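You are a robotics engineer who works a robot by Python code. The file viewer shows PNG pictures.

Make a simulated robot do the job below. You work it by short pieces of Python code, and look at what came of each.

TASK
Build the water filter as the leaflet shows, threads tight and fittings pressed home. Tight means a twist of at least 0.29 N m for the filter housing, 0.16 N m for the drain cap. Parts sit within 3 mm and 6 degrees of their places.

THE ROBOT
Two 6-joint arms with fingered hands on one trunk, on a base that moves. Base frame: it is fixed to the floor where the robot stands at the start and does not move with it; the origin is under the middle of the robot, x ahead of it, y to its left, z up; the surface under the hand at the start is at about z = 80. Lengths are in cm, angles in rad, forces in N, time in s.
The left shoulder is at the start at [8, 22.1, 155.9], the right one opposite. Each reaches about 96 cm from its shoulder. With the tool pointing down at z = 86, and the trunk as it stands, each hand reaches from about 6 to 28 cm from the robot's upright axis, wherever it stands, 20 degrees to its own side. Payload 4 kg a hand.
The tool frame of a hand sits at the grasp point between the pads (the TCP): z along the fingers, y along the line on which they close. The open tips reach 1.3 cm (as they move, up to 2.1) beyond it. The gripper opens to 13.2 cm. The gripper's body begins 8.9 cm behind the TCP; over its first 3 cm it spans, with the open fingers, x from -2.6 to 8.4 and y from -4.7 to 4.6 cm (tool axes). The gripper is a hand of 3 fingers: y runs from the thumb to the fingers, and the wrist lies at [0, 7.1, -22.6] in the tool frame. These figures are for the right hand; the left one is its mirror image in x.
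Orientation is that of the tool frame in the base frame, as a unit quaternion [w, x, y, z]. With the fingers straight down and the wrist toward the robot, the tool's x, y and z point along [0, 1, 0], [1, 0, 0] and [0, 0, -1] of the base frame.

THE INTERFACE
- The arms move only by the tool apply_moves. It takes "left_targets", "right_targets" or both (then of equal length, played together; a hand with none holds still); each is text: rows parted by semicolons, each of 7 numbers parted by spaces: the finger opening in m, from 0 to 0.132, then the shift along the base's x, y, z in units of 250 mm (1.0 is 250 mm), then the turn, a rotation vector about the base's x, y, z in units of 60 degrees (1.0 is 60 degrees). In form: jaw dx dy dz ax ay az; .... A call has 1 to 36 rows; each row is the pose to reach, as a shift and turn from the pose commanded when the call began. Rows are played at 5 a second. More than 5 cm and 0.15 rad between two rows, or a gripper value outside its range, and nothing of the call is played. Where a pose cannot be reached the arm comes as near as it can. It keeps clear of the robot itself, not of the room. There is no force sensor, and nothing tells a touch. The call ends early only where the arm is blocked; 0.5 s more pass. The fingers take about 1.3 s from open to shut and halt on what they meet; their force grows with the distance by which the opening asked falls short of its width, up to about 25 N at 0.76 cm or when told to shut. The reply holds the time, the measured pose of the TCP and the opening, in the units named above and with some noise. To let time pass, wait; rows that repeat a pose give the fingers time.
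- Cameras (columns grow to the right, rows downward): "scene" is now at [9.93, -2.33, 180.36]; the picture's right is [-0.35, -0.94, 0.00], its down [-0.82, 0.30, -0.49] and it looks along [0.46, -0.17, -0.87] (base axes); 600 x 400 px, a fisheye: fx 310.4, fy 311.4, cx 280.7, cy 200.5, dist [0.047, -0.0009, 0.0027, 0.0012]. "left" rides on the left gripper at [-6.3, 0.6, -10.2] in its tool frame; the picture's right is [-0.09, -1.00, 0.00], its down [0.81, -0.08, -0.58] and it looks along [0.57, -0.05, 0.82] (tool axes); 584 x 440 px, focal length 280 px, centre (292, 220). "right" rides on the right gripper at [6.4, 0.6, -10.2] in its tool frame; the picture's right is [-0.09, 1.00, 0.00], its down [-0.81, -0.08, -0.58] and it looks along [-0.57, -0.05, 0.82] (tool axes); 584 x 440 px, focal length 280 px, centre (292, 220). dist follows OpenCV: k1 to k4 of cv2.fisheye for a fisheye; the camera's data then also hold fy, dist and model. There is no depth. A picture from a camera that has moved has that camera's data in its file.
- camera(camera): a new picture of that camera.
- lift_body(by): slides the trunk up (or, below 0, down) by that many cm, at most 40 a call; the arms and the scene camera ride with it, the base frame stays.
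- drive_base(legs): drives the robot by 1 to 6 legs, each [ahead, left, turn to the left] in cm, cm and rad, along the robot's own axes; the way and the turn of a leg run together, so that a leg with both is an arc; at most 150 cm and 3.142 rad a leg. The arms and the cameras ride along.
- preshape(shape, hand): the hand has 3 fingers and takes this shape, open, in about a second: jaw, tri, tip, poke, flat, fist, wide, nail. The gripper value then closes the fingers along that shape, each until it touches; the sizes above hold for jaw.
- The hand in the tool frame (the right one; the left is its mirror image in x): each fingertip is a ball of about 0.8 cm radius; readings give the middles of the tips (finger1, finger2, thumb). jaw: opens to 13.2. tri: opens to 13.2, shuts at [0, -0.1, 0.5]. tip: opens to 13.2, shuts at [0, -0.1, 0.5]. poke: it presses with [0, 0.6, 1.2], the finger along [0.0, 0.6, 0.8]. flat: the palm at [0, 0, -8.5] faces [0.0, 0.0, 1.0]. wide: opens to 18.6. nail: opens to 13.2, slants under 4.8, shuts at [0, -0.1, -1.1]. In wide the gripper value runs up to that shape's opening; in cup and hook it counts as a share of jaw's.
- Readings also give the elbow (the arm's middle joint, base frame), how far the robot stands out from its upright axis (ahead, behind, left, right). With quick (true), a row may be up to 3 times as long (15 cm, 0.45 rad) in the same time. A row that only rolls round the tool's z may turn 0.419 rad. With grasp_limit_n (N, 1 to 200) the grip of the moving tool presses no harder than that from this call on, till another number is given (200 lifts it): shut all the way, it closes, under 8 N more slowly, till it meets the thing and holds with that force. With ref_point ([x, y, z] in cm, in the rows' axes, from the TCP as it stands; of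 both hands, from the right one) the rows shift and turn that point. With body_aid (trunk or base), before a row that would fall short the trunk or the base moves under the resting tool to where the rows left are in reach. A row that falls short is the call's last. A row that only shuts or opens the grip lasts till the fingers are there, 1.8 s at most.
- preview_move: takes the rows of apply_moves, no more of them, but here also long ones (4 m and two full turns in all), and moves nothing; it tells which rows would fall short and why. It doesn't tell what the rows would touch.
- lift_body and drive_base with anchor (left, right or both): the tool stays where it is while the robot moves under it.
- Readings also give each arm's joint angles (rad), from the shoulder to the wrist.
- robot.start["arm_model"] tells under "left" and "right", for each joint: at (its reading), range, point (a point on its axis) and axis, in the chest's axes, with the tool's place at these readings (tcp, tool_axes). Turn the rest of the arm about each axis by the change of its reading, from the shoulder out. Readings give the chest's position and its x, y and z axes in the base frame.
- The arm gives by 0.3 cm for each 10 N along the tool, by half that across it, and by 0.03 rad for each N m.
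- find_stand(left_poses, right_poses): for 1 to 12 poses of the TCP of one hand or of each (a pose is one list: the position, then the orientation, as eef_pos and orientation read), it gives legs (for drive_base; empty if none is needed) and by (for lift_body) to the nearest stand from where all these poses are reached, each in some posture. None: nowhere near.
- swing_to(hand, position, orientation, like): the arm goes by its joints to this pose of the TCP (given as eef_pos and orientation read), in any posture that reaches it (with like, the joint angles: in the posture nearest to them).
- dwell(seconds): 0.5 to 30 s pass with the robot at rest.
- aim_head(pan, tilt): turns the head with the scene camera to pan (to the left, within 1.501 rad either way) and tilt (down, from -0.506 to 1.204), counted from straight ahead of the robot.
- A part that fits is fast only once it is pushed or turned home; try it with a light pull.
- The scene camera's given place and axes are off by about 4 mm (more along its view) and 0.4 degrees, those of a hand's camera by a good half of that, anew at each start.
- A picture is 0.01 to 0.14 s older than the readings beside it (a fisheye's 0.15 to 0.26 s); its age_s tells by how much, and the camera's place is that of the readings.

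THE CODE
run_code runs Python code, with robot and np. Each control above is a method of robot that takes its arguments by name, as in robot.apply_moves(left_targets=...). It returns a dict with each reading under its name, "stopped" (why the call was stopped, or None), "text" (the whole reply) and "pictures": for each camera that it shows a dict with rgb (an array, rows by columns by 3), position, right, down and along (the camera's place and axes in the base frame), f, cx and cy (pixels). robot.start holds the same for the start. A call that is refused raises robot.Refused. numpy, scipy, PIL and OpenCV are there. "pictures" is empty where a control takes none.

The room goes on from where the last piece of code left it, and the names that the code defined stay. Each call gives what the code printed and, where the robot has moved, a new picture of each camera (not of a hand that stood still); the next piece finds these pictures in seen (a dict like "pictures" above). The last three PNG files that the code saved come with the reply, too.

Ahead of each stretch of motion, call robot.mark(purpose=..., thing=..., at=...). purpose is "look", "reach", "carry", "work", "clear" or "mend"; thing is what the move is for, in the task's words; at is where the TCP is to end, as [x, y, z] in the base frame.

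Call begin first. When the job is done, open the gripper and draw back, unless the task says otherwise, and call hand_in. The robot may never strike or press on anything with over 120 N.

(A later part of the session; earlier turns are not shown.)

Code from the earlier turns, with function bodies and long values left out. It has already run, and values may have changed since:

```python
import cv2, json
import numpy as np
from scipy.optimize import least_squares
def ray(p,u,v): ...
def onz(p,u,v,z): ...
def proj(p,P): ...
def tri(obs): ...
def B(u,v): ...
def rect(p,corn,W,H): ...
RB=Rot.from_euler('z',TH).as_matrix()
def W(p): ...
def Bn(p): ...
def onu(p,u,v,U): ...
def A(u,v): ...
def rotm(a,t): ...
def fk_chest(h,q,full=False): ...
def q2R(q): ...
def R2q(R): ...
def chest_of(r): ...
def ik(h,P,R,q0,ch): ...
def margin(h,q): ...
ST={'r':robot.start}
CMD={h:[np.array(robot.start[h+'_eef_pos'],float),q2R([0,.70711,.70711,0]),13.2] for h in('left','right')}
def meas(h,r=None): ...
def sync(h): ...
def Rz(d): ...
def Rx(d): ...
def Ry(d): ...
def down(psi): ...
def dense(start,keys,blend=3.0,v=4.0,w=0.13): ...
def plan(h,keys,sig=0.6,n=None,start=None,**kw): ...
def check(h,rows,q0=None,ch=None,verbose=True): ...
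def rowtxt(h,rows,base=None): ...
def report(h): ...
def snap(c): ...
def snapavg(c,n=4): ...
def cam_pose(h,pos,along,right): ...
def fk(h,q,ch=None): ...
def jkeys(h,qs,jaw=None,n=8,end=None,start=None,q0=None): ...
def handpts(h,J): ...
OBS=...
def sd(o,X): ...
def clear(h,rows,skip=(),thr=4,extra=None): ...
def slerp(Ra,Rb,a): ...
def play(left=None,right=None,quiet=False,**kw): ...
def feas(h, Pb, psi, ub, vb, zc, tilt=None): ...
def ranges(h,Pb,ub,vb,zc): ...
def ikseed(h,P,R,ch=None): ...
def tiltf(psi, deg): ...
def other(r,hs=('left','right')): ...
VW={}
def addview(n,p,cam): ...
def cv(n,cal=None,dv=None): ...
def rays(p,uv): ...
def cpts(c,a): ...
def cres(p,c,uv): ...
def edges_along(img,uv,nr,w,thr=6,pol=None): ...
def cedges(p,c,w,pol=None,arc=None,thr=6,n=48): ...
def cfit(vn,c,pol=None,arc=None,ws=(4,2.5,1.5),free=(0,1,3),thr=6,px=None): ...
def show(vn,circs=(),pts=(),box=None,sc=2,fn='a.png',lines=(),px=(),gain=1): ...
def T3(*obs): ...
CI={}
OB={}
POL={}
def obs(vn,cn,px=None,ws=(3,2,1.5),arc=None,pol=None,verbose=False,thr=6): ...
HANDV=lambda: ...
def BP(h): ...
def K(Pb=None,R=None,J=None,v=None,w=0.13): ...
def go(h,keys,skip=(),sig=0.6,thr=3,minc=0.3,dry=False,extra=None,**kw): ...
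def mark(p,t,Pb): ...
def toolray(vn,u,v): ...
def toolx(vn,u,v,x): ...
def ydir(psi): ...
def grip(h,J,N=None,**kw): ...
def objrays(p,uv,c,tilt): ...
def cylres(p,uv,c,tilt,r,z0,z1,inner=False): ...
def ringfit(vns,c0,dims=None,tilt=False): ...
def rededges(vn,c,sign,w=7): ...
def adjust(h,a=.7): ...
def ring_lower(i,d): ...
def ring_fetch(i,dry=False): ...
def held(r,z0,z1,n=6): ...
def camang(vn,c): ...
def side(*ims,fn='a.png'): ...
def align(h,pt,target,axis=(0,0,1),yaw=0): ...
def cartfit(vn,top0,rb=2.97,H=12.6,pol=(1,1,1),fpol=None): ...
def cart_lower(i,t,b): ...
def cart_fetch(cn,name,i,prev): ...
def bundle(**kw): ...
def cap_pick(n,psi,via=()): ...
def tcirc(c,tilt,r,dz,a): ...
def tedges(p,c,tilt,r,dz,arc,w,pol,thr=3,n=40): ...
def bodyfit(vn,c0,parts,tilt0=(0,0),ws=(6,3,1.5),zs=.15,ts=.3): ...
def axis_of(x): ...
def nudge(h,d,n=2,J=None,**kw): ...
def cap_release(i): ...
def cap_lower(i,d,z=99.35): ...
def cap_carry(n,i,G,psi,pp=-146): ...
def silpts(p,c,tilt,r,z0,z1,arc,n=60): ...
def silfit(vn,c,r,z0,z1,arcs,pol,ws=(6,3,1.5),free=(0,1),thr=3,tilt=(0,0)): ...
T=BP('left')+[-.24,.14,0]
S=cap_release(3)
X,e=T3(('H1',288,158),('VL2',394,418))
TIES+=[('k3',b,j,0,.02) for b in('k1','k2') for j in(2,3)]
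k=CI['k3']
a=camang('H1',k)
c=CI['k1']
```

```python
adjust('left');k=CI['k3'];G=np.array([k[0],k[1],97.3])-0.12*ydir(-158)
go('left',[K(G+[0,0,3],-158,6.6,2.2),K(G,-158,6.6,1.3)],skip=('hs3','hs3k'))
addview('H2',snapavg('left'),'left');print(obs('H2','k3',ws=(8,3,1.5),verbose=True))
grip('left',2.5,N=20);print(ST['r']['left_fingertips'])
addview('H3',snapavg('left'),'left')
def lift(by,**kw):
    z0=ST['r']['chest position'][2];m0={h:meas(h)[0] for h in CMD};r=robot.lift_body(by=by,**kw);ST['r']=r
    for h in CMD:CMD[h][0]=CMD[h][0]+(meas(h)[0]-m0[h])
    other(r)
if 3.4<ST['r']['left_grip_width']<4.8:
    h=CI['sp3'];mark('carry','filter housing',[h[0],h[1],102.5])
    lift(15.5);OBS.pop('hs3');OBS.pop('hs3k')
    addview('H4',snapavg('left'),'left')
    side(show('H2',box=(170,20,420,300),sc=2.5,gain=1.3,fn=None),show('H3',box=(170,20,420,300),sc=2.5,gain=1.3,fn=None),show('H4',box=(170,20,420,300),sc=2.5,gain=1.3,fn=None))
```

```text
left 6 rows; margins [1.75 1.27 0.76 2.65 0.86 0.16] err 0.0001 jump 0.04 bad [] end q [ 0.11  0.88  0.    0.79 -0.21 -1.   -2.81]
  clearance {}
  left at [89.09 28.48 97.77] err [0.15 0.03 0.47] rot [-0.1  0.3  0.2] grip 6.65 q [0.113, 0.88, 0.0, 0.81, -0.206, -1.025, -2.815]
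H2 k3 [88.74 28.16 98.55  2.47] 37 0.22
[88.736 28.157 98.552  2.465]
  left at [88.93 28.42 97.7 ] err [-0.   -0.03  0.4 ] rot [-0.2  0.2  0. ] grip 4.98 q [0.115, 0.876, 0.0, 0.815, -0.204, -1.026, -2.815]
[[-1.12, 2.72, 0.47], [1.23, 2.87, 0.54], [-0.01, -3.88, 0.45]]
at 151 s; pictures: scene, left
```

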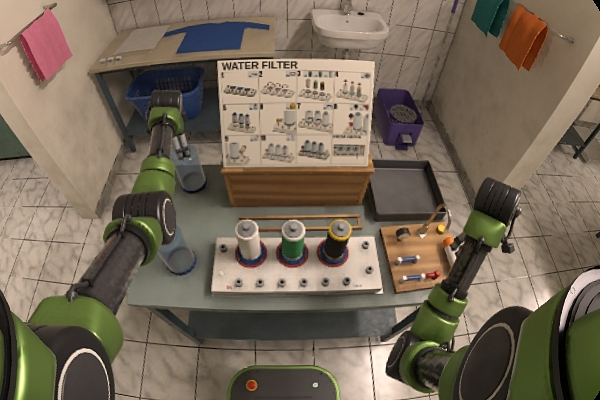

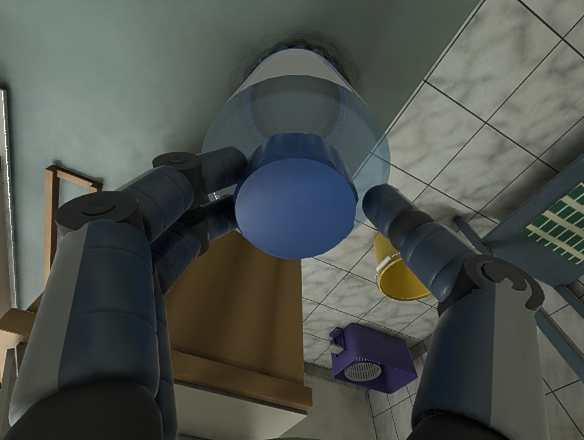

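```python
mark('mend','filter housing',BP('left')+[0,0,.7])
nudge('left',[-.05,-.08,.7],n=2);grip('left',2.5,N=20);print(ST['r']['left_fingertips'])
addview('H3',snapavg('left'),'left')
OB.pop(('H2','k3'));obs('H2','k3',ws=(8,3,1.5));bundle(verbose=['k1','k2','k3'])
```

```text
left at [89.08 28.36 97.79] err [ 0.2  -0.01 -0.21] rot [-0.2  0.2  0.2] grip 4.25 q [0.113, 0.867, 0.0, 0.84, -0.206, -1.04, -2.817]
  left at [89.08 28.35 97.84] err [ 0.19 -0.02 -0.16] rot [-0.1  0.2  0.2] grip 4.25 q [0.113, 0.867, 0.0, 0.841, -0.206, -1.04, -2.817]
[[-1.14, 2.68, 0.49], [1.25, 2.61, 0.48], [-0.01, -3.08, 0.34]]
right [-0.28 -0.11  0.03] [-0.19  0.07  0.03] sd [0.04 0.09 0.13] [0.06 0.06 0.06]
left [-0.2   0.11 -0.01] [ 0.06  0.14 -0.33] sd [0.06 0.1  0.13] [0.08 0.09 0.07]
  k1 [57.9  27.92 98.99  2.35] sd [0.2  0.21 0.26] 1
  k2 [74.58 37.45 98.99  2.35] sd [0.44 0.1  0.26] 1
  k3 [88.67 28.5  98.99  2.35] sd [0.08 0.12 0.26] 2
worst [(0.29, ('VL2', 'k2')), (0.29, ('V2', 'r1')), (0.27, ('R0', 'r3')), (0.25, ('VL2', 'dB'))]
at 152 s; pictures: scene, left
```

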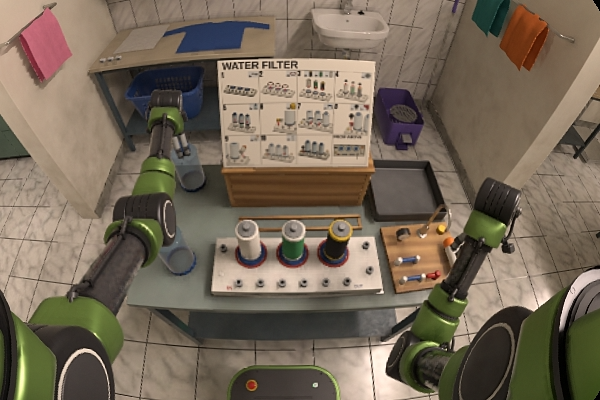

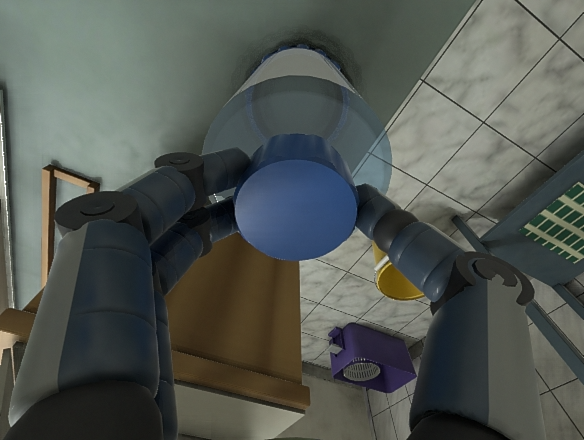

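```python
h=CI['sp3'];mark('carry','filter housing',[h[0],h[1],102.5])
lift(16.5);OBS.pop('hs3');OBS.pop('hs3k')
for n,kk in(('hs1','k1'),('hs2','k2')):OBS[n]=('cyl',*CI[kk][:2],4.8,80,96.6);OBS[n+'k']=('cyl',*CI[kk][:2],2.45,80,99.1)
def ring_(r,z,n=10): return [(r*np.cos(a),r*np.sin(a),z,.3) for a in np.linspace(0,2*np.pi,n,endpoint=False)]
HS=np.array(ring_(4.7,17.5)+ring_(4.4,12)+ring_(4.4,6)+ring_(4.4,2))
T=np.array([h[0],h[1],119.3])
go('left',[K([84,27,118],-156),K([72,19,119.5],-152),K([66,-2,119.8],-150),K(T+[1.5,3,.3],-150),K(T,-150,None,2)],extra=HS,minc=0.5)
addview('H4',snapavg('left'),'left')
show('H4',[np.r_[h[:2],84.4,4.75]],box=(170,0,420,280),sc=3.5,gain=1.3)
```

```text
stopped None {} base [7.39, -5.76, -0.363] chest [  9.474  -3.07  157.15 ]
  left at [ 89.14  28.35 114.39] err [ 0.19 -0.02 -0.16] rot [-0.1  0.2  0.2] grip 4.25 q [0.112, 0.866, 0.0, 0.86, -0.204, -1.056, -2.82]
  right at [ 50.09 -49.98 119.36] err [ 0.11  0.09 -0.16] rot [-0.   0.4 -0.1] grip 6.02 q [0.525, 0.134, 0.0, 2.227, -0.429, -1.77, -2.67]
left 18 rows; margins [1.02 1.32 0.75 2.14 0.14 0.18] err 0.0001 jump 0.21 bad [] end q [-0.84  0.56  0.    1.56 -0.72 -1.87 -2.07]
  clearance {'c2k': (2.2, 13, 24), 'c3k': (2.2, 14, 21)}
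  left at [ 59.07 -18.39 119.14] err [ 0.1  -0.07 -0.16] rot [ 0.3  0.  -0.3] grip 4.24 q [-0.846, 0.552, 0.0, 1.569, -0.724, -1.868, -2.079]
at 159 s; pictures: scene, right, left, a.png
```

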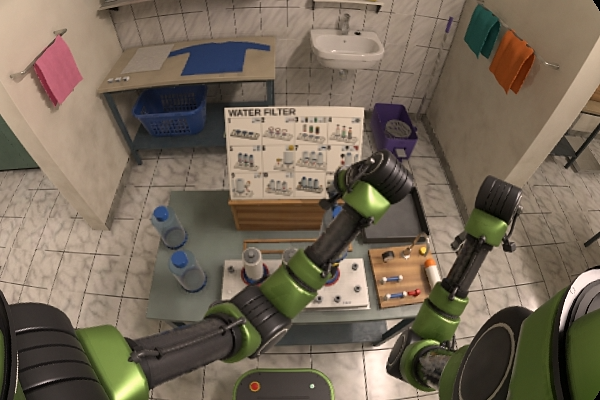

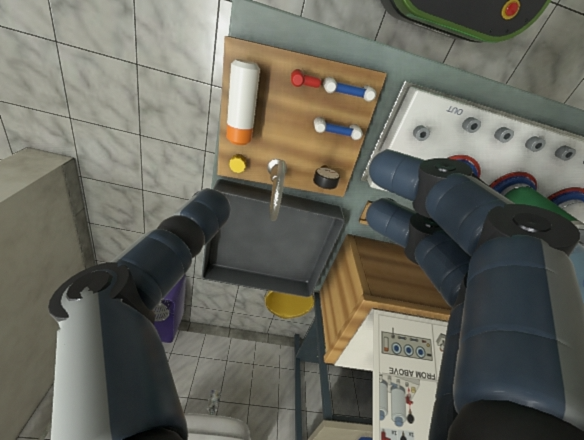

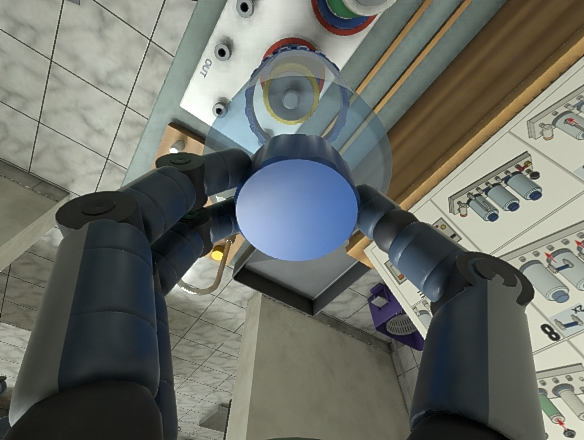

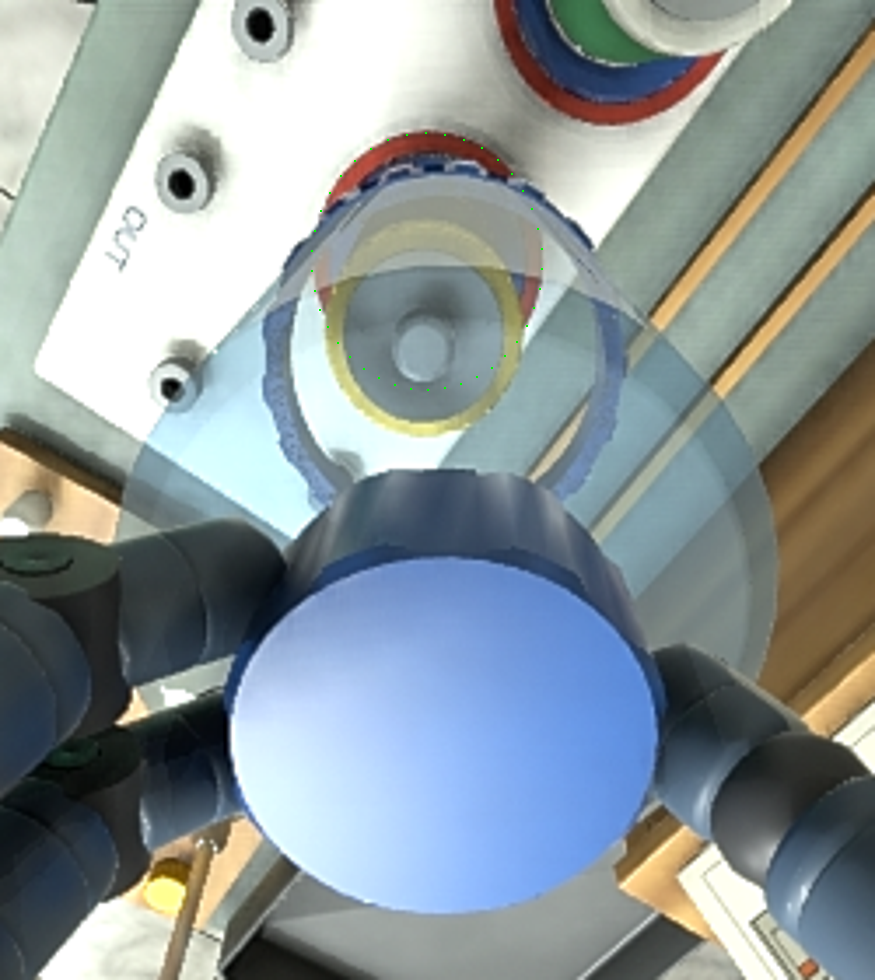

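```python
addview('B2',snapavg('right'),'right')
for n in('p5','p6','pFR'):obs('H4',n,ws=(4,2,1.5))
bundle(verbose=False)
def hsfit(vn,dzk=1.18,showit=True):
    P,R=VW[vn]['tool'];Pm=Bn(P);yd=RB.T@R[:,1]
    k,E0,r0=cfit(vn,np.r_[Pm[:2]+.2*yd[:2],Pm[2]+dzk,2.35],pol=None,ws=(8,3,1.5),free=(0,1,2))
    a=camang(vn,k);p=cv(vn);c=np.r_[k[:2],k[2]-19]
    for w in(6,3,1.5):
        Ei=np.concatenate([cedges(p,np.r_[c,4.12],w,(-1,-1,-.3),(a+s0,a+s1),3,20) for s0,s1 in((60,135),(-135,-60))])
        Eo=np.concatenate([cedges(p,np.r_[c[:2],c[2]+1.3,4.85],w,(1,1,.3),(a+s0,a+s1),3,30) for s0,s1 in((35,120),(-120,-35))])
        f=lambda x:np.r_[cres(p,np.r_[x[:2],c[2],x[2]],Ei),.6*cres(p,np.r_[x[:2],c[2]+1.3,x[3]],Eo),(x[2]-4.12)*10,(x[3]-4.85)*10]
        s=least_squares(f,np.r_[c[:2],4.12,4.85],loss='cauchy',f_scale=.5);c[:2]=s.x[:2]
    print(vn,'knob',np.round(k,2),len(E0),round(r0,2),'foot',np.round(c,2),'radii',np.round(s.x[2:],2),len(Ei),len(Eo),'med',np.round(np.median(np.abs(s.fun)),2),'tcp',np.round(Pm,2))
    if showit:show(vn,[k,np.r_[c,s.x[2]]],px=[Ei,Eo],box=(220,20,380,270),sc=4,gain=1.3)
    return k[:3],c
k,c=hsfit('H4')
```

```text
worst [(0.29, ('VL2', 'k2')), (0.29, ('V2', 'r1')), (0.27, ('R0', 'r3')), (0.25, ('VL2', 'dB'))]
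H4 knob [ 59.08 -18.25 120.43   2.35] 47 0.26 foot [ 59.31 -18.09 101.43] radii [4.13 4.76] 34 26 med 0.14 tcp [ 59.07 -18.39 119.14]
at 159 s; pictures: a.png
```

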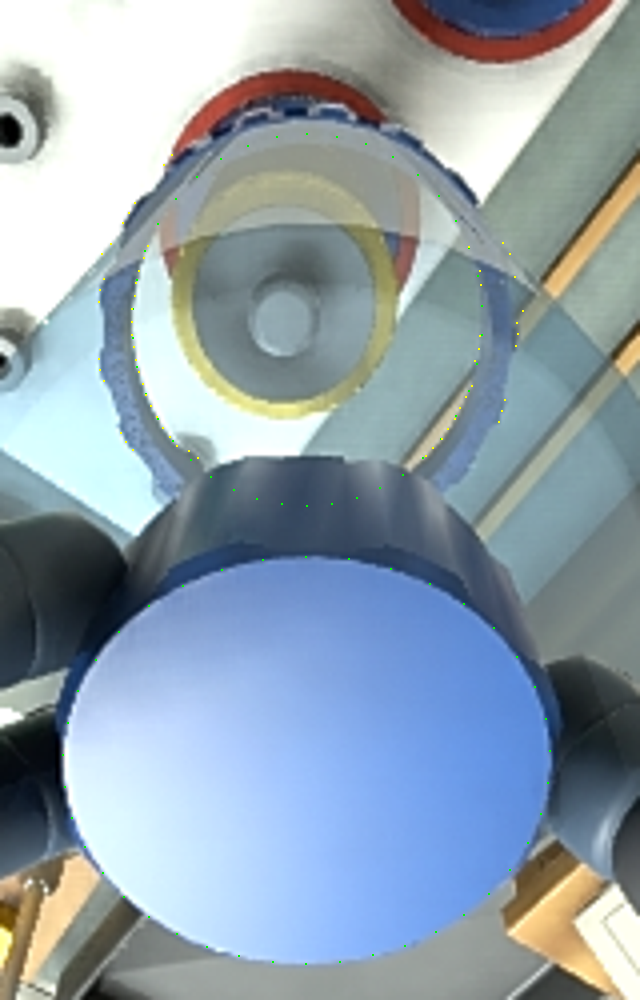

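```python
def psi_of(h):
    y=RB.T@CMD[h][1][:,1];return np.degrees(np.arctan2(y[1],y[0]))
def scan(h,Pb,psis,q0=None):
    q=np.array(q0 if q0 is not None else ST['r'][h+'_joint angles']);ch=chest_of(ST['r']);out=[]
    for p in psis:
        q,e=ik(h,W(Pb),down(p),q,ch);m=margin(h,q);out.append((p,round(float(m.min()),2),int(m.argmin())))
    return out
for z in(115,110,104.3,102.3):print(z,[x for x in scan('left',[59,-18.3,z],range(-150,-55,10))])
print(scan('left',[59,-18.3,102.5],range(-150,-225,-10)))
```

```text
115 [(-150, 0.22, 4), (-140, 0.13, 4), (-130, 0.04, 4), (-120, -0.05, 4), (-110, -0.14, 4), (-100, -0.22, 4), (-90, -0.3, 4), (-80, -0.37, 4), (-70, -0.43, 4), (-60, -0.47, 4)]
110 [(-150, 0.32, 4), (-140, 0.23, 4), (-130, 0.13, 4), (-120, 0.04, 4), (-110, -0.04, 4), (-100, -0.12, 4), (-90, -0.2, 4), (-80, -0.26, 4), (-70, -0.31, 4), (-60, -0.34, 4)]
104.3 [(-150, 0.44, 4), (-140, 0.34, 4), (-130, 0.25, 4), (-120, 0.16, 4), (-110, 0.08, 4), (-100, 0.01, 4), (-90, -0.05, 4), (-80, -0.1, 4), (-70, -0.14, 4), (-60, -0.16, 4)]
102.3 [(-150, 0.48, 4), (-140, 0.39, 4), (-130, 0.3, 4), (-120, 0.21, 4), (-110, 0.13, 4), (-100, 0.07, 4), (-90, 0.01, 4), (-80, -0.03, 4), (-70, -0.06, 4), (-60, -0.08, 4)]
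[(-150, 0.48, 4), (-160, 0.57, 4), (-170, 0.67, 4), (-180, 0.72, 5), (-190, 0.53, 5), (-200, 0.33, 5), (-210, 0.12, 5), (-220, -0.11, 5)]
at 159 s; pictures: none, as the robot has not moved
```

```python
def hs_descend(i,k,c,steps):
    h=CI['sp%d'%i];p0=psi_of('left');keys=[]
    for z,psi,v in steps:
        P,R=align('left',c,[h[0],h[1],z],k-c,yaw=psi-p0);keys.append(K(P,R,None,v))
    go('left',keys,skip=('c%d'%i,'c%dk'%i,'head%d'%i,'spig%d'%i,'plate'),extra=HS,minc=0)
    vn='Hd%d'%i;addview(vn,snapavg('left'),'left')
    for n in('p1','p2','p3','p4','p5','p6','pBL','pFR','pBR'):
        uv=proj(cv(vn),CI[n][:3])
        if 10<uv[0]<570 and 10<uv[1]<140 and not(215<uv[0]<375):obs(vn,n,ws=(4,2,1.5))
    bundle(verbose=False)
    return hsfit(vn)
k,c=hs_descend(3,k,c,[(100.3,-149,1),(97,-138,2.2),(92,-122,2.2),(88,-111,2),(86.3,-107,1.2)])
print(CI['sp3'])
```

```text
left 11 rows; margins [1.03 1.55 0.97 2.13 0.06 0.93] err 0.0001 jump 0.13 bad [] end q [-0.82  0.62  0.    1.01 -0.62 -1.94 -1.18]
  clearance {}
  left at [ 58.98 -18.57 104.19] err [ 0.03 -0.18  0.02] rot [0.2 0.1 0.1] grip 4.25 q [-0.827, 0.611, 0.0, 1.023, -0.623, -1.95, -1.175]
worst [(0.29, ('VL2', 'k2')), (0.29, ('V2', 'r1')), (0.27, ('R0', 'r3')), (0.25, ('VL2', 'dB'))]
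Hd3 knob [ 58.88 -18.31 105.4    2.35] 32 0.3 foot [ 58.86 -18.53  86.4 ] radii [4.23 4.82] 18 38 med 0.33 tcp [ 58.98 -18.57 104.19]
[ 58.967 -18.337  87.123   0.663]
at 162 s; pictures: scene, left, a.png
```

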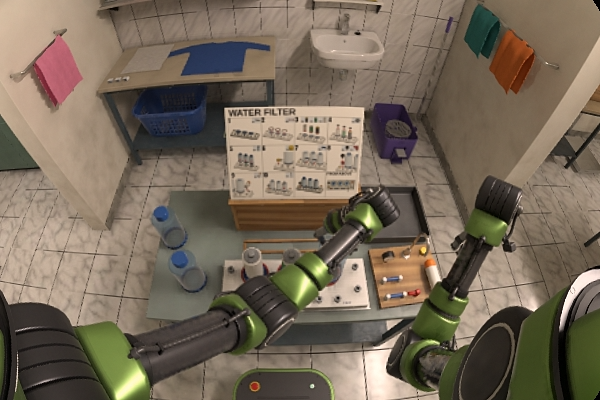

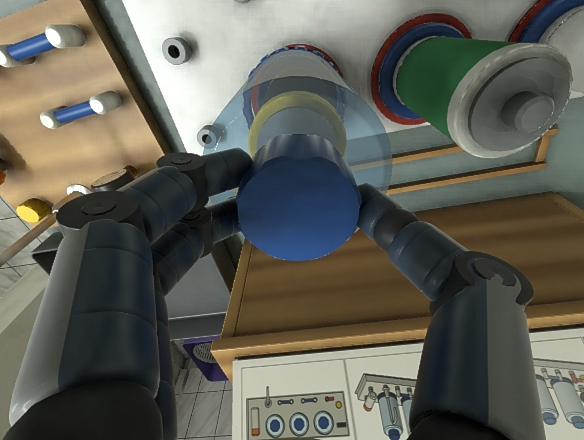

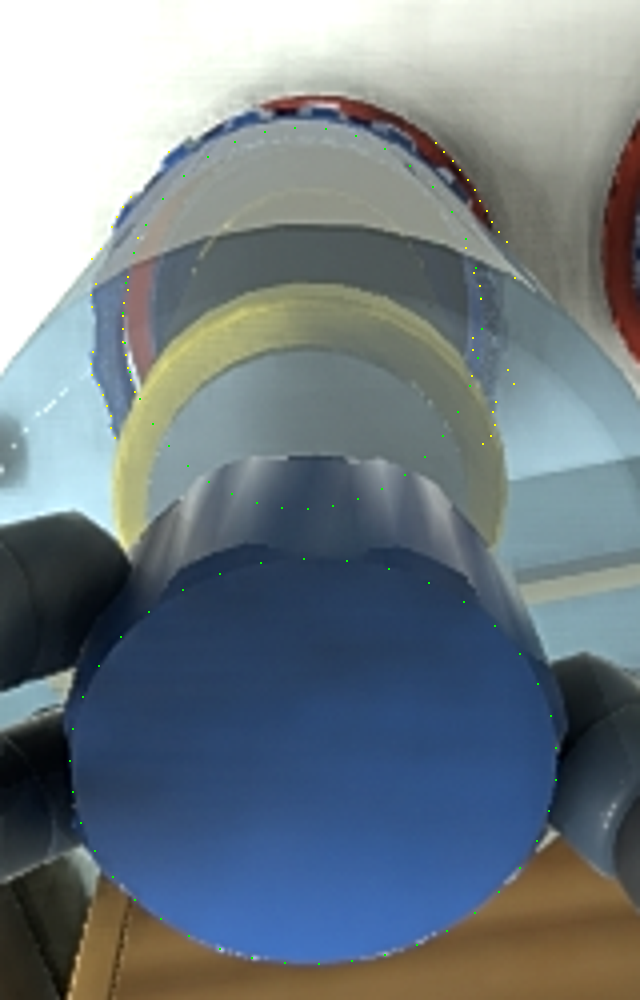

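```python
def hsfit(vn,dzk=1.18,showit=True,k=None):
    P,R=VW[vn]['tool'];Pm=Bn(P);yd=RB.T@R[:,1]
    k,E0,r0=cfit(vn,np.r_[Pm[:2]+.2*yd[:2],Pm[2]+dzk,2.35],pol=None,ws=(8,3,1.5),free=(0,1,2))
    p=dict(cv(vn));c=np.r_[k[:2],k[2]-19];a=camang(vn,k)
    im=p['img'];bl=(im[...,2]-im[...,0])/(im.sum(2)+40)*500;p['img']=np.stack([np.clip(bl,0,70)]*3,-1)
    for w in(6,3,2):
        E=edges_along(p['img'],*silpts(p,c,(0,0),4.8,0,1.3,(a-110,a+110),110),w,6,(-1,-1,-1))
        f=lambda x:np.r_[cylres(p,E,np.r_[x[:2],c[2]],(0,0),x[2],0,1.3),(x[2]-4.8)*30]
        s=least_squares(f,np.r_[c[:2],4.8],loss='soft_l1',f_scale=.7);c[:2]=s.x[:2]
    print(vn,'knob',np.round(k,2),len(E0),round(r0,2),'foot',np.round(c,2),'r',np.round(s.x[2:],2),len(E),'med',np.round(np.median(np.abs(s.fun)),2),'tcp',np.round(Pm,2))
    if showit:show(vn,[k,np.r_[c,s.x[2]]],px=[E],box=(220,20,380,160),sc=6,gain=1.3)
    return k[:3],c
hsfit('H4',showit=False);k,c=hsfit('Hd3')
```

```text
H4 knob [ 59.08 -18.25 120.45   2.35] 47 0.26 foot [ 59.31 -18.16 101.45] r [4.7] 87 med 0.45 tcp [ 59.07 -18.39 119.14]
Hd3 knob [ 58.88 -18.31 105.4    2.35] 32 0.3 foot [ 58.97 -18.63  86.4 ] r [4.73] 81 med 0.56 tcp [ 58.98 -18.57 104.19]
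at 162 s; pictures: a.png
```

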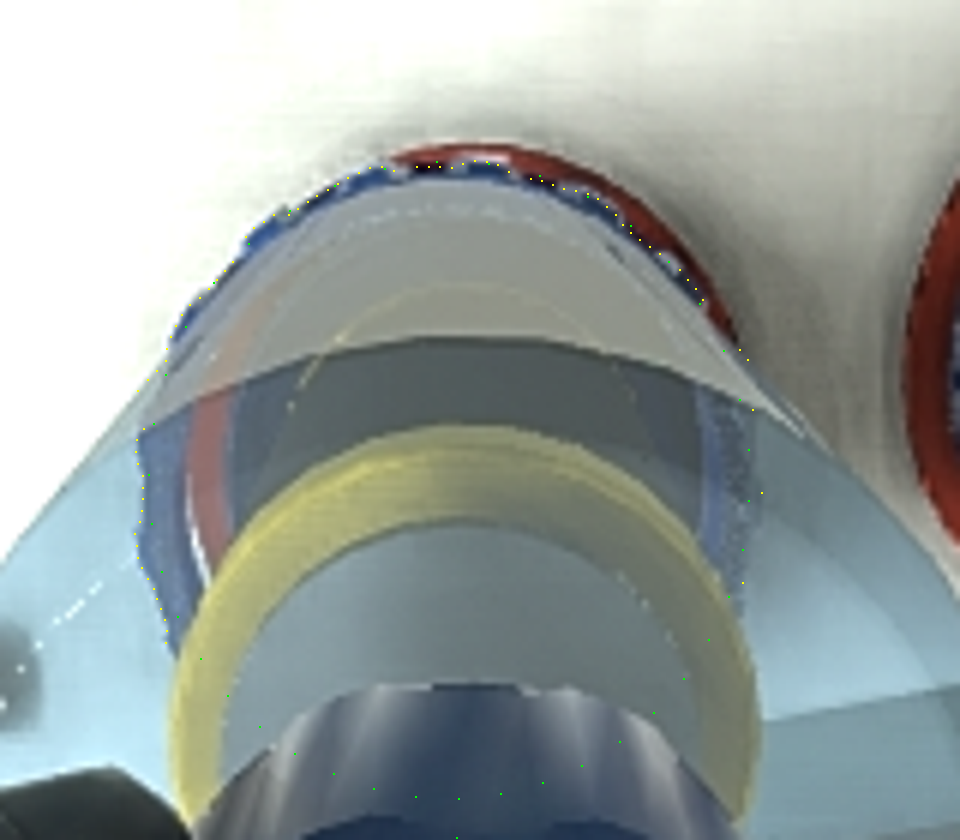

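```python
c[0]-=.04
h=CI['sp3'];P,R=align('left',c,[h[0],h[1],86.1],k-c)
go('left',[K(P,R,None,.5,.01),K(P+[0,0,-1.2],R,None,.4)],skip=('c3','c3k'))
addview('Hs3',snapavg('left'),'left');k,c=hsfit('Hs3')
```

```text
left 7 rows; margins [1.04 1.53 0.89 2.24 0.07 1.83] err 0.0001 jump 0.02 bad [] end q [-0.82  0.64  0.    0.93 -0.62 -1.9  -1.14]
  clearance {}
  left at [ 59.05 -18.51 102.97] err [ 0.02 -0.11  0.3 ] rot [ 0.1 -0.   0.1] grip 4.25 q [-0.829, 0.632, 0.0, 0.949, -0.627, -1.922, -1.148]
Hs3 knob [ 58.65 -18.35 104.94   2.35] 27 0.34 foot [ 59.11 -18.39  85.94] r [4.73] 61 med 0.42 tcp [ 59.05 -18.51 102.97]
at 163 s; pictures: scene, left, a.png
```

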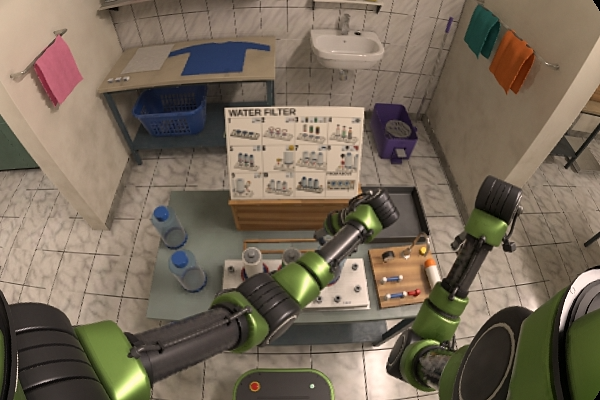

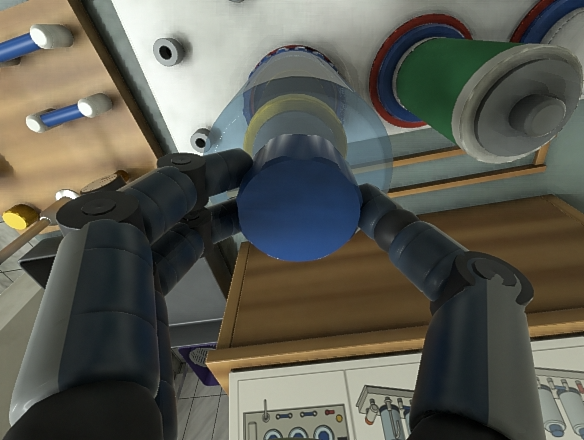

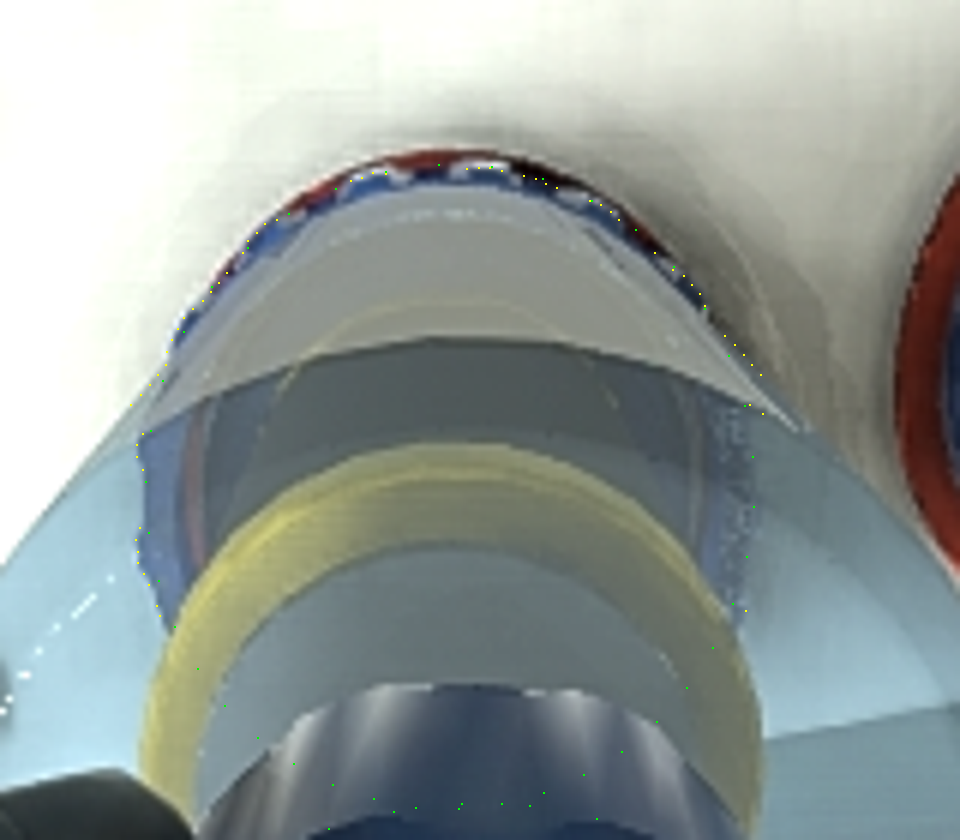

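```python
def twist_rows(h,deg,dz=0,off=(0,-.14,0),J=None,w=0.14,start=None):
    P0,R0,J0=start or CMD[h];A=P0+R0@np.array(off);n=max(2,int(np.ceil(abs(np.radians(deg))/w))+1)
    s=np.minimum(np.minimum(np.arange(n)+.6,n-np.arange(n)-.4),1);s=np.cumsum(s)/s.sum()
    return [(A+Rz(deg*a)@(P0-A)+[0,0,dz*a],Rz(deg*a)@R0,J0 if J is None else J) for a in s]
def twist(h,deg,dz=0,**kw):
    rows=twist_rows(h,deg,dz,**kw);q,mm,bad=check(h,rows,verbose=False)
    if bad:print('NOT PLAYED',mm,bad);return False
    return play(**{h:rows})
def platecheck(vn):
    out={}
    for n in('p1','p2','p3','p4','p5','p6','pBL','pFR','pBR'):
        uv=proj(cv(vn),CI[n][:3])
        if 10<uv[0]<570 and 10<uv[1]<150 and not(215<uv[0]<375):
            c,E,r=cfit(vn,CI[n],pol=(1,1,1),ws=(4,2,1.5))
            if len(E)>30:out[n]=np.round(c[:2]-CI[n][:2],2).tolist()
    print('  plate shift',out)
mark('work','filter housing',BP('left'))
twist('left',-102,dz=-.1)
addview('T1',snapavg('left'),'left');platecheck('T1');print(ST['r']['left_fingertips'])
side(show('Hs3',box=(200,20,400,270),sc=3.5,gain=1.3,fn=None),show('T1',box=(200,20,400,270),sc=3.5,gain=1.3,fn=None))
```

```text
left at [ 58.93 -18.41 102.9 ] err [-0.02 -0.21  0.33] rot [-0.1 -0.1  0.3] grip 4.27 q [-0.756, 0.298, 0.0, 1.471, -0.194, -1.094, -2.854]
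  plate shift {'p4': [0.06, 0.32], 'p5': [0.02, 0.32]}
[[-1.22, 2.64, 0.39], [1.24, 2.61, 0.52], [0.02, -3.11, 0.24]]
at 167 s; pictures: scene, left, a.png
```

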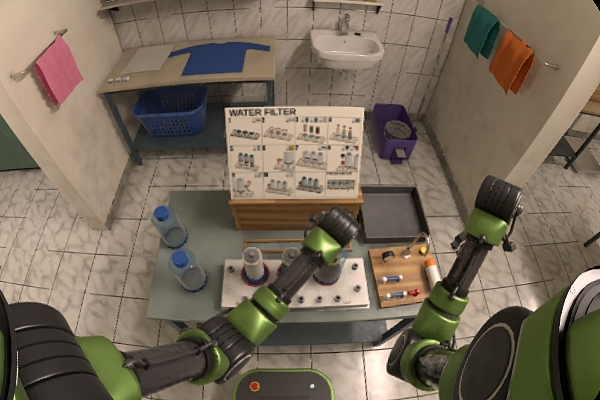

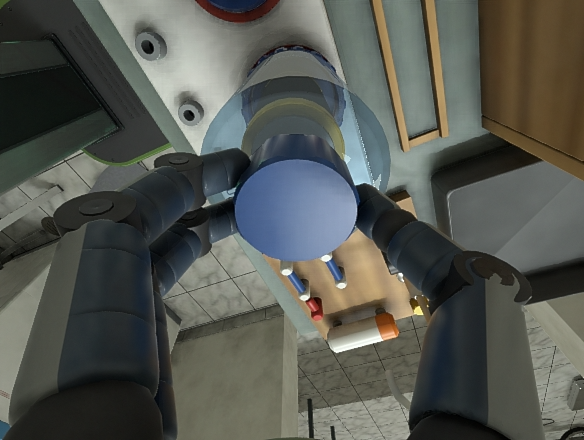

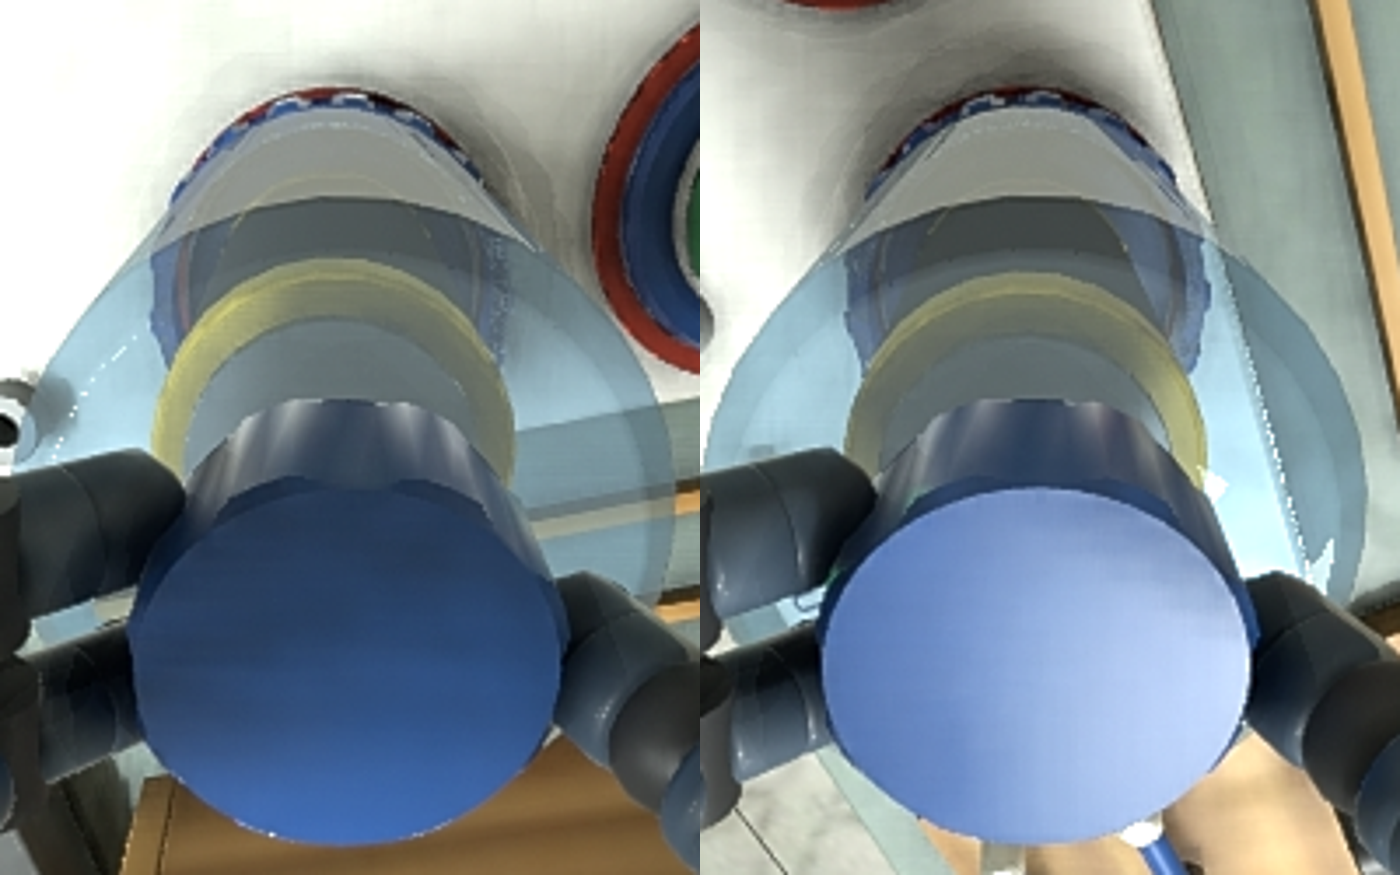

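```python
def rcheck(ref='B2',names=('p3','p4','p5','p6','pFR')):
    p=snapavg('right');VW['tmp']=dict(VW[ref]);VW['tmp']['img']=p['rgb'].astype(float);out={}
    for n in names:
        a=cfit(ref,CI[n],pol=(1,1,1),ws=(3,2,1.5));b=cfit('tmp',CI[n],pol=(1,1,1),ws=(4,2,1.5))
        if len(a[1])>25 and len(b[1])>25:out[n]=np.round(b[0][:2]-a[0][:2],2).tolist()
    g=lambda v:cv2.cvtColor(VW[v]['img'].astype(np.uint8),cv2.COLOR_RGB2GRAY).astype(np.float32)[30:200,205:365]
    print('  ports moved',out,'board px',np.round(cv2.phaseCorrelate(g(ref),g('tmp'))[0],2));VW.pop('tmp')
rcheck()
```

```text
ports moved {'p3': [0.06, -0.05], 'p4': [0.04, -0.05], 'p5': [0.07, -0.05], 'p6': [0.06, -0.04], 'pFR': [0.05, -0.03]} board px [-0.15  0.26]
at 167 s; pictures: none, as the robot has not moved
```

```python
def pose_at(A,psi,z,J,off=(0,-.14,0)):
    R=down(psi);return (W([A[0],A[1],z])-R@np.array(off),R,J)
def rewind(h,A,psi1,z,Jo,Jc,N,off=(0,-.14,0),up=.25):
    P0,R0,J0=CMD[h];p0=psi_of(h);d=(psi1-p0)%360
    P1=pose_at(A,psi1,z,Jo,off)[0];rows=[(P0,R0,Jo)]
    Pu=P1+[0,0,up];rows.append((Pu,down(p0+5),Jo));rest=d-5-6;n=int(np.ceil(rest/19))
    rows+=[(Pu,down(p0+5+rest*(i+1)/n),Jo) for i in range(n)]
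    rows+=[(P1,down(psi1),Jo),(P1,down(psi1),Jo),(P1,down(psi1),Jc)]
    q,mm,bad=check(h,rows,verbose=False)
    if bad:print('NOT PLAYED',mm,bad);return False
    return play(**{h:rows},grasp_limit_n=N)
def knobz(vn):
    P,R=VW[vn]['tool'];Pm=Bn(P);yd=RB.T@R[:,1]
    k,E0,r0=cfit(vn,np.r_[Pm[:2]-.14*yd[:2],Pm[2]+1.1,2.35],pol=(-.5,-.7,-1),ws=(6,3,1.5),free=(0,1,2),thr=3);print('  knob',np.round(k,2),len(E0),round(r0,2));return k
A3=np.array([58.95,-18.22])
rewind('left',A3,-103,103.1,6.2,2.5,14)
addview('T2a',snapavg('left'),'left');knobz('T2a');print(ST['r']['left_fingertips'])
twist('left',-106,dz=-.3)
addview('T2',snapavg('left'),'left');knobz('T2');platecheck('T2');print(ST['r']['left_fingertips'])
side(show('T2a',box=(200,20,400,270),sc=3,gain=1.3,fn=None),show('T2',box=(200,20,400,270),sc=3,gain=1.3,fn=None))
```

```text
left at [ 59.07 -18.26 102.91] err [ 0.15  0.1  -0.19] rot [-0.   0.1 -0.1] grip 4.21 q [-0.824, 0.634, 0.0, 0.949, -0.607, -1.951, -1.089]
  knob [ 59.02 -18.32 104.39   2.35] 30 0.31
[[-1.2, 2.87, 0.48], [1.16, 2.71, 0.51], [0.06, -3.02, 0.39]]
  left at [ 59.01 -18.37 102.82] err [ 0.19 -0.22  0.02] rot [ 0.2 -0.3 -0.1] grip 4.12 q [-0.756, 0.295, 0.0, 1.478, -0.187, -1.094, -2.862]
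  knob [ 58.97 -18.17 104.24   2.35] 34 0.19
  plate shift {'p4': [0.07, 0.26], 'p5': [0.02, 0.24]}
[[-1.2, 2.87, 0.48], [1.16, 2.71, 0.51], [0.06, -3.02, 0.39]]
at 174 s; pictures: scene, a.png
```

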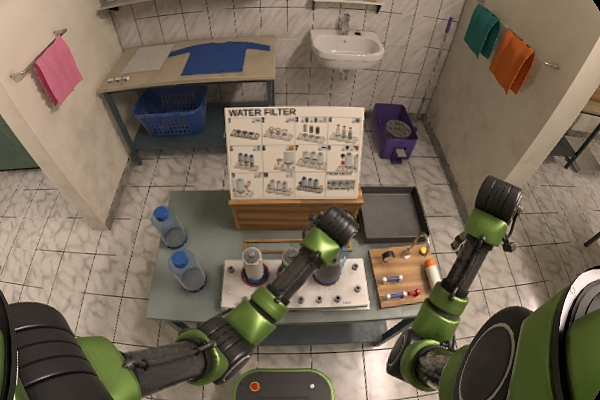

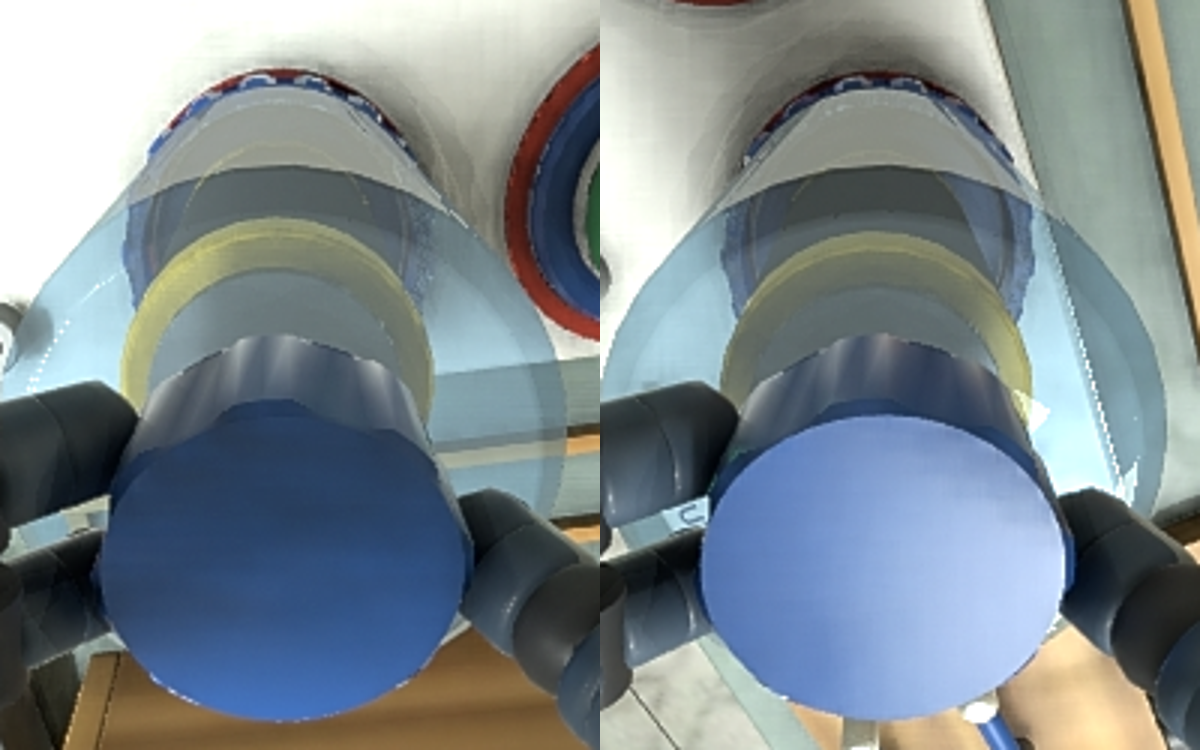

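```python
def stroke(A,z,p0,p1,N=14,dz=-.25,tag='T',showit=True):
    if not rewind('left',A,p0,z,6.2,2.5,N):return
    addview(tag+'a',snapavg('left'),'left')
    twist('left',p1-p0,dz=dz)
    addview(tag,snapavg('left'),'left');knobz(tag);print(ST['r']['left_fingertips'])
    if showit:side(show(tag+'a',box=(220,30,380,270),sc=3,gain=1.3,fn=None),show(tag,box=(220,30,380,270),sc=3,gain=1.3,fn=None))
A3=np.array([58.87,-18.27])
stroke(A3,103.0,-103,-209,tag='T3')
```

```text
left at [ 59.04 -18.35 102.82] err [ 0.2   0.06 -0.18] rot [0.1 0.  0. ] grip 4.35 q [-0.827, 0.635, 0.0, 0.941, -0.606, -1.951, -1.082]
  left at [ 59.01 -18.24 102.77] err [ 0.26 -0.03  0.02] rot [ 0.2 -0.3  0. ] grip 4.26 q [-0.756, 0.297, 0.0, 1.473, -0.192, -1.093, -2.855]
  knob [ 58.92 -18.06 104.07   2.35] 35 0.19
[[-1.2, 2.74, 0.35], [1.16, 2.71, 0.51], [-0.03, -3.03, 0.27]]
at 182 s; pictures: scene, a.png
```

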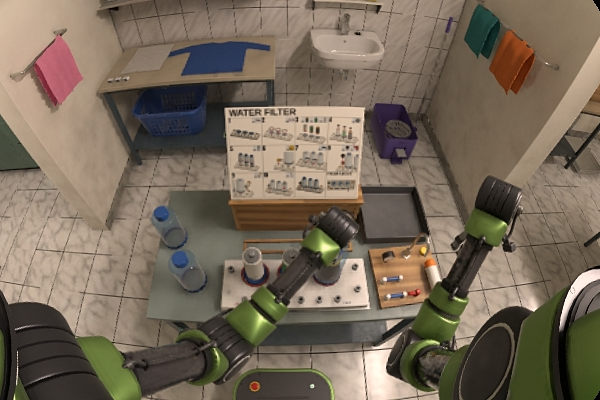

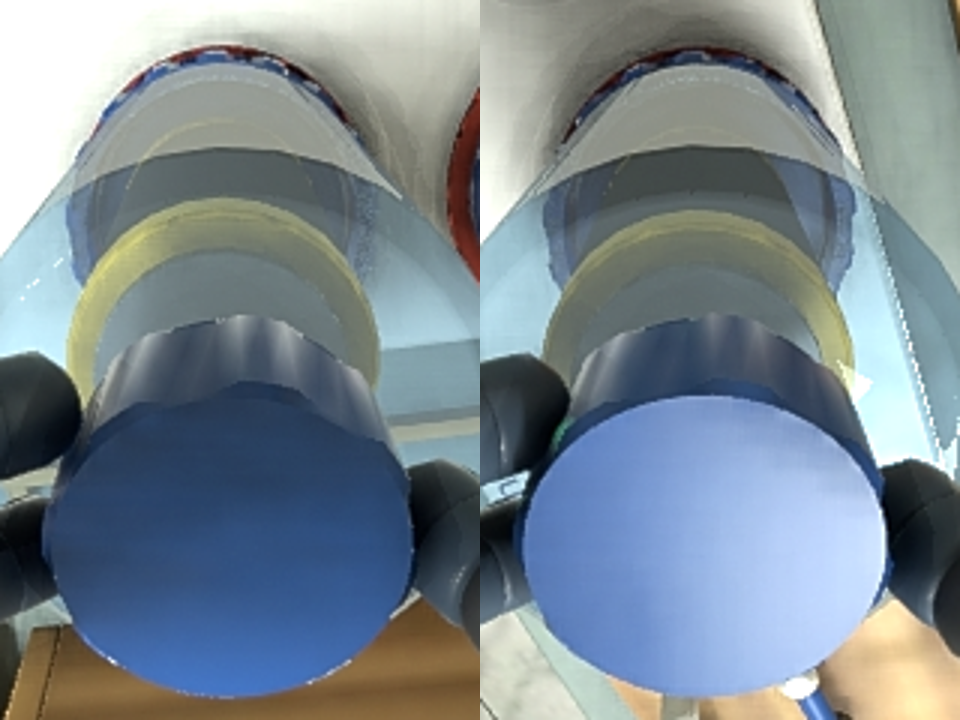

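```python
A3=np.array([58.82,-18.3])
stroke(A3,102.92,-103,-209,tag='T4')
```

```text
left at [ 58.96 -18.39 102.71] err [ 0.17  0.04 -0.21] rot [0.2 0.  0. ] grip 4.39 q [-0.829, 0.634, 0.0, 0.942, -0.607, -1.951, -1.08]
  left at [ 59.01 -18.3  102.71] err [ 0.31 -0.07  0.04] rot [-0.1 -0.1  0.3] grip 4.35 q [-0.754, 0.291, 0.0, 1.478, -0.19, -1.093, -2.852]
  knob [ 58.99 -18.11 104.05   2.35] 36 0.17
[[-1.22, 2.63, 0.51], [1.25, 2.63, 0.47], [0.02, -3.23, 0.36]]
at 189 s; pictures: scene, a.png
```

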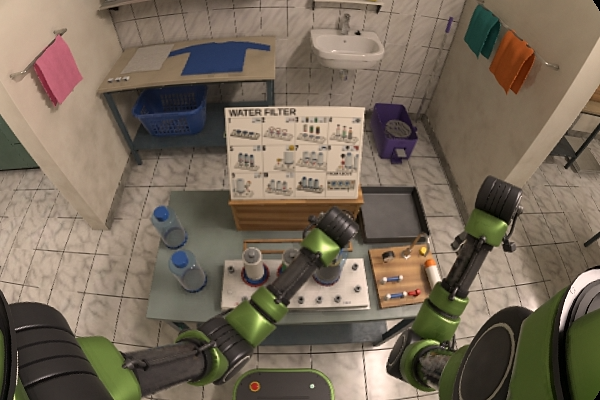

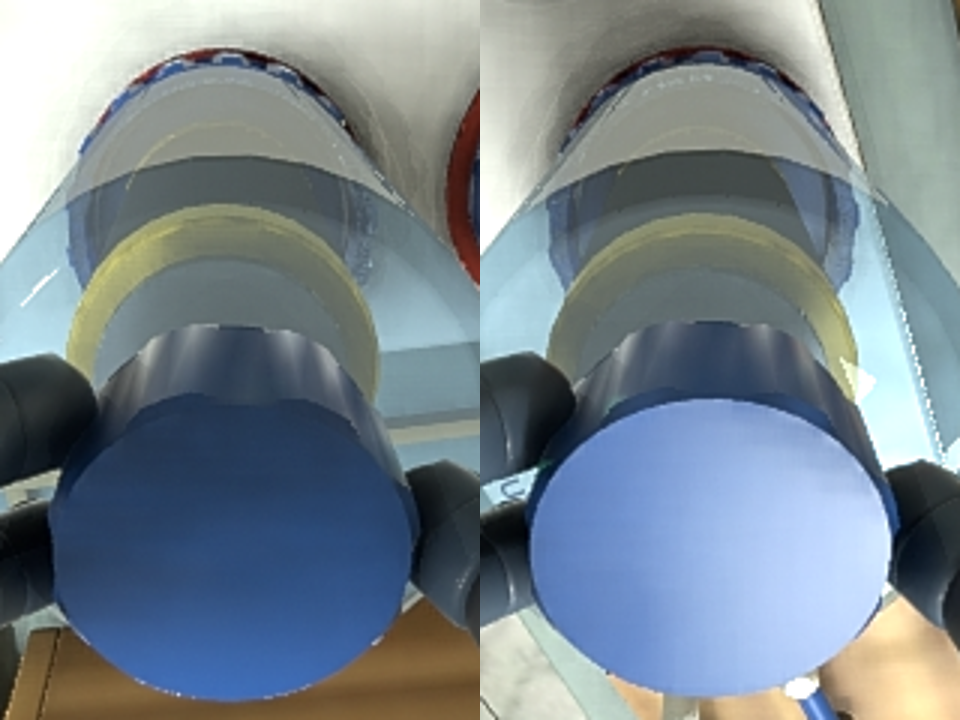

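```python
for vn in('H3','T1','T2','T3','T4'):
    P,R=VW[vn]['tool'];Pm=Bn(P);yd=RB.T@R[:,1]
    k,E0,r0=cfit(vn,np.r_[Pm[:2]-.14*yd[:2],Pm[2]+1.25,2.35],pol=(-1,-1,-1),ws=(4,2,1.5),free=(0,1,2),thr=3,arc=(camang(vn,Pm)-110,camang(vn,Pm)+110))
    k2,E2,r2=cfit(vn,k,pol=None,ws=(2,1.5),free=(0,1,2),thr=3)
    out=[np.round(Pm[2],2),'knob',np.round(k2[:3],2),round(r2,2),'rel',round(k2[2]-Pm[2],3)]
    if vn!='H3':
        a=[cfit(vn,CI[n],pol=(1,1,1))[0] for n in('p4','p5')]
        out+=['port gap',round(np.linalg.norm(a[0][:2]-a[1][:2]),3)]
    print(vn,*out)
side(*[show(v,box=(250,35,340,115),sc=5,gain=1.3,fn=None) for v in('T1','T2','T3','T4')])
```

```text
H3 97.84 knob [89.07 28.61 99.16] 0.24 rel 1.324
T1 102.9 knob [ 58.94 -18.04 104.29] 0.19 rel 1.388 port gap 5.989
T2 102.82 knob [ 58.98 -18.17 104.24] 0.21 rel 1.418 port gap 6.009
T3 102.77 knob [ 58.92 -18.06 104.07] 0.19 rel 1.3 port gap 5.991
T4 102.71 knob [ 58.99 -18.11 104.06] 0.16 rel 1.347 port gap 6.011
at 189 s; pictures: a.png
```

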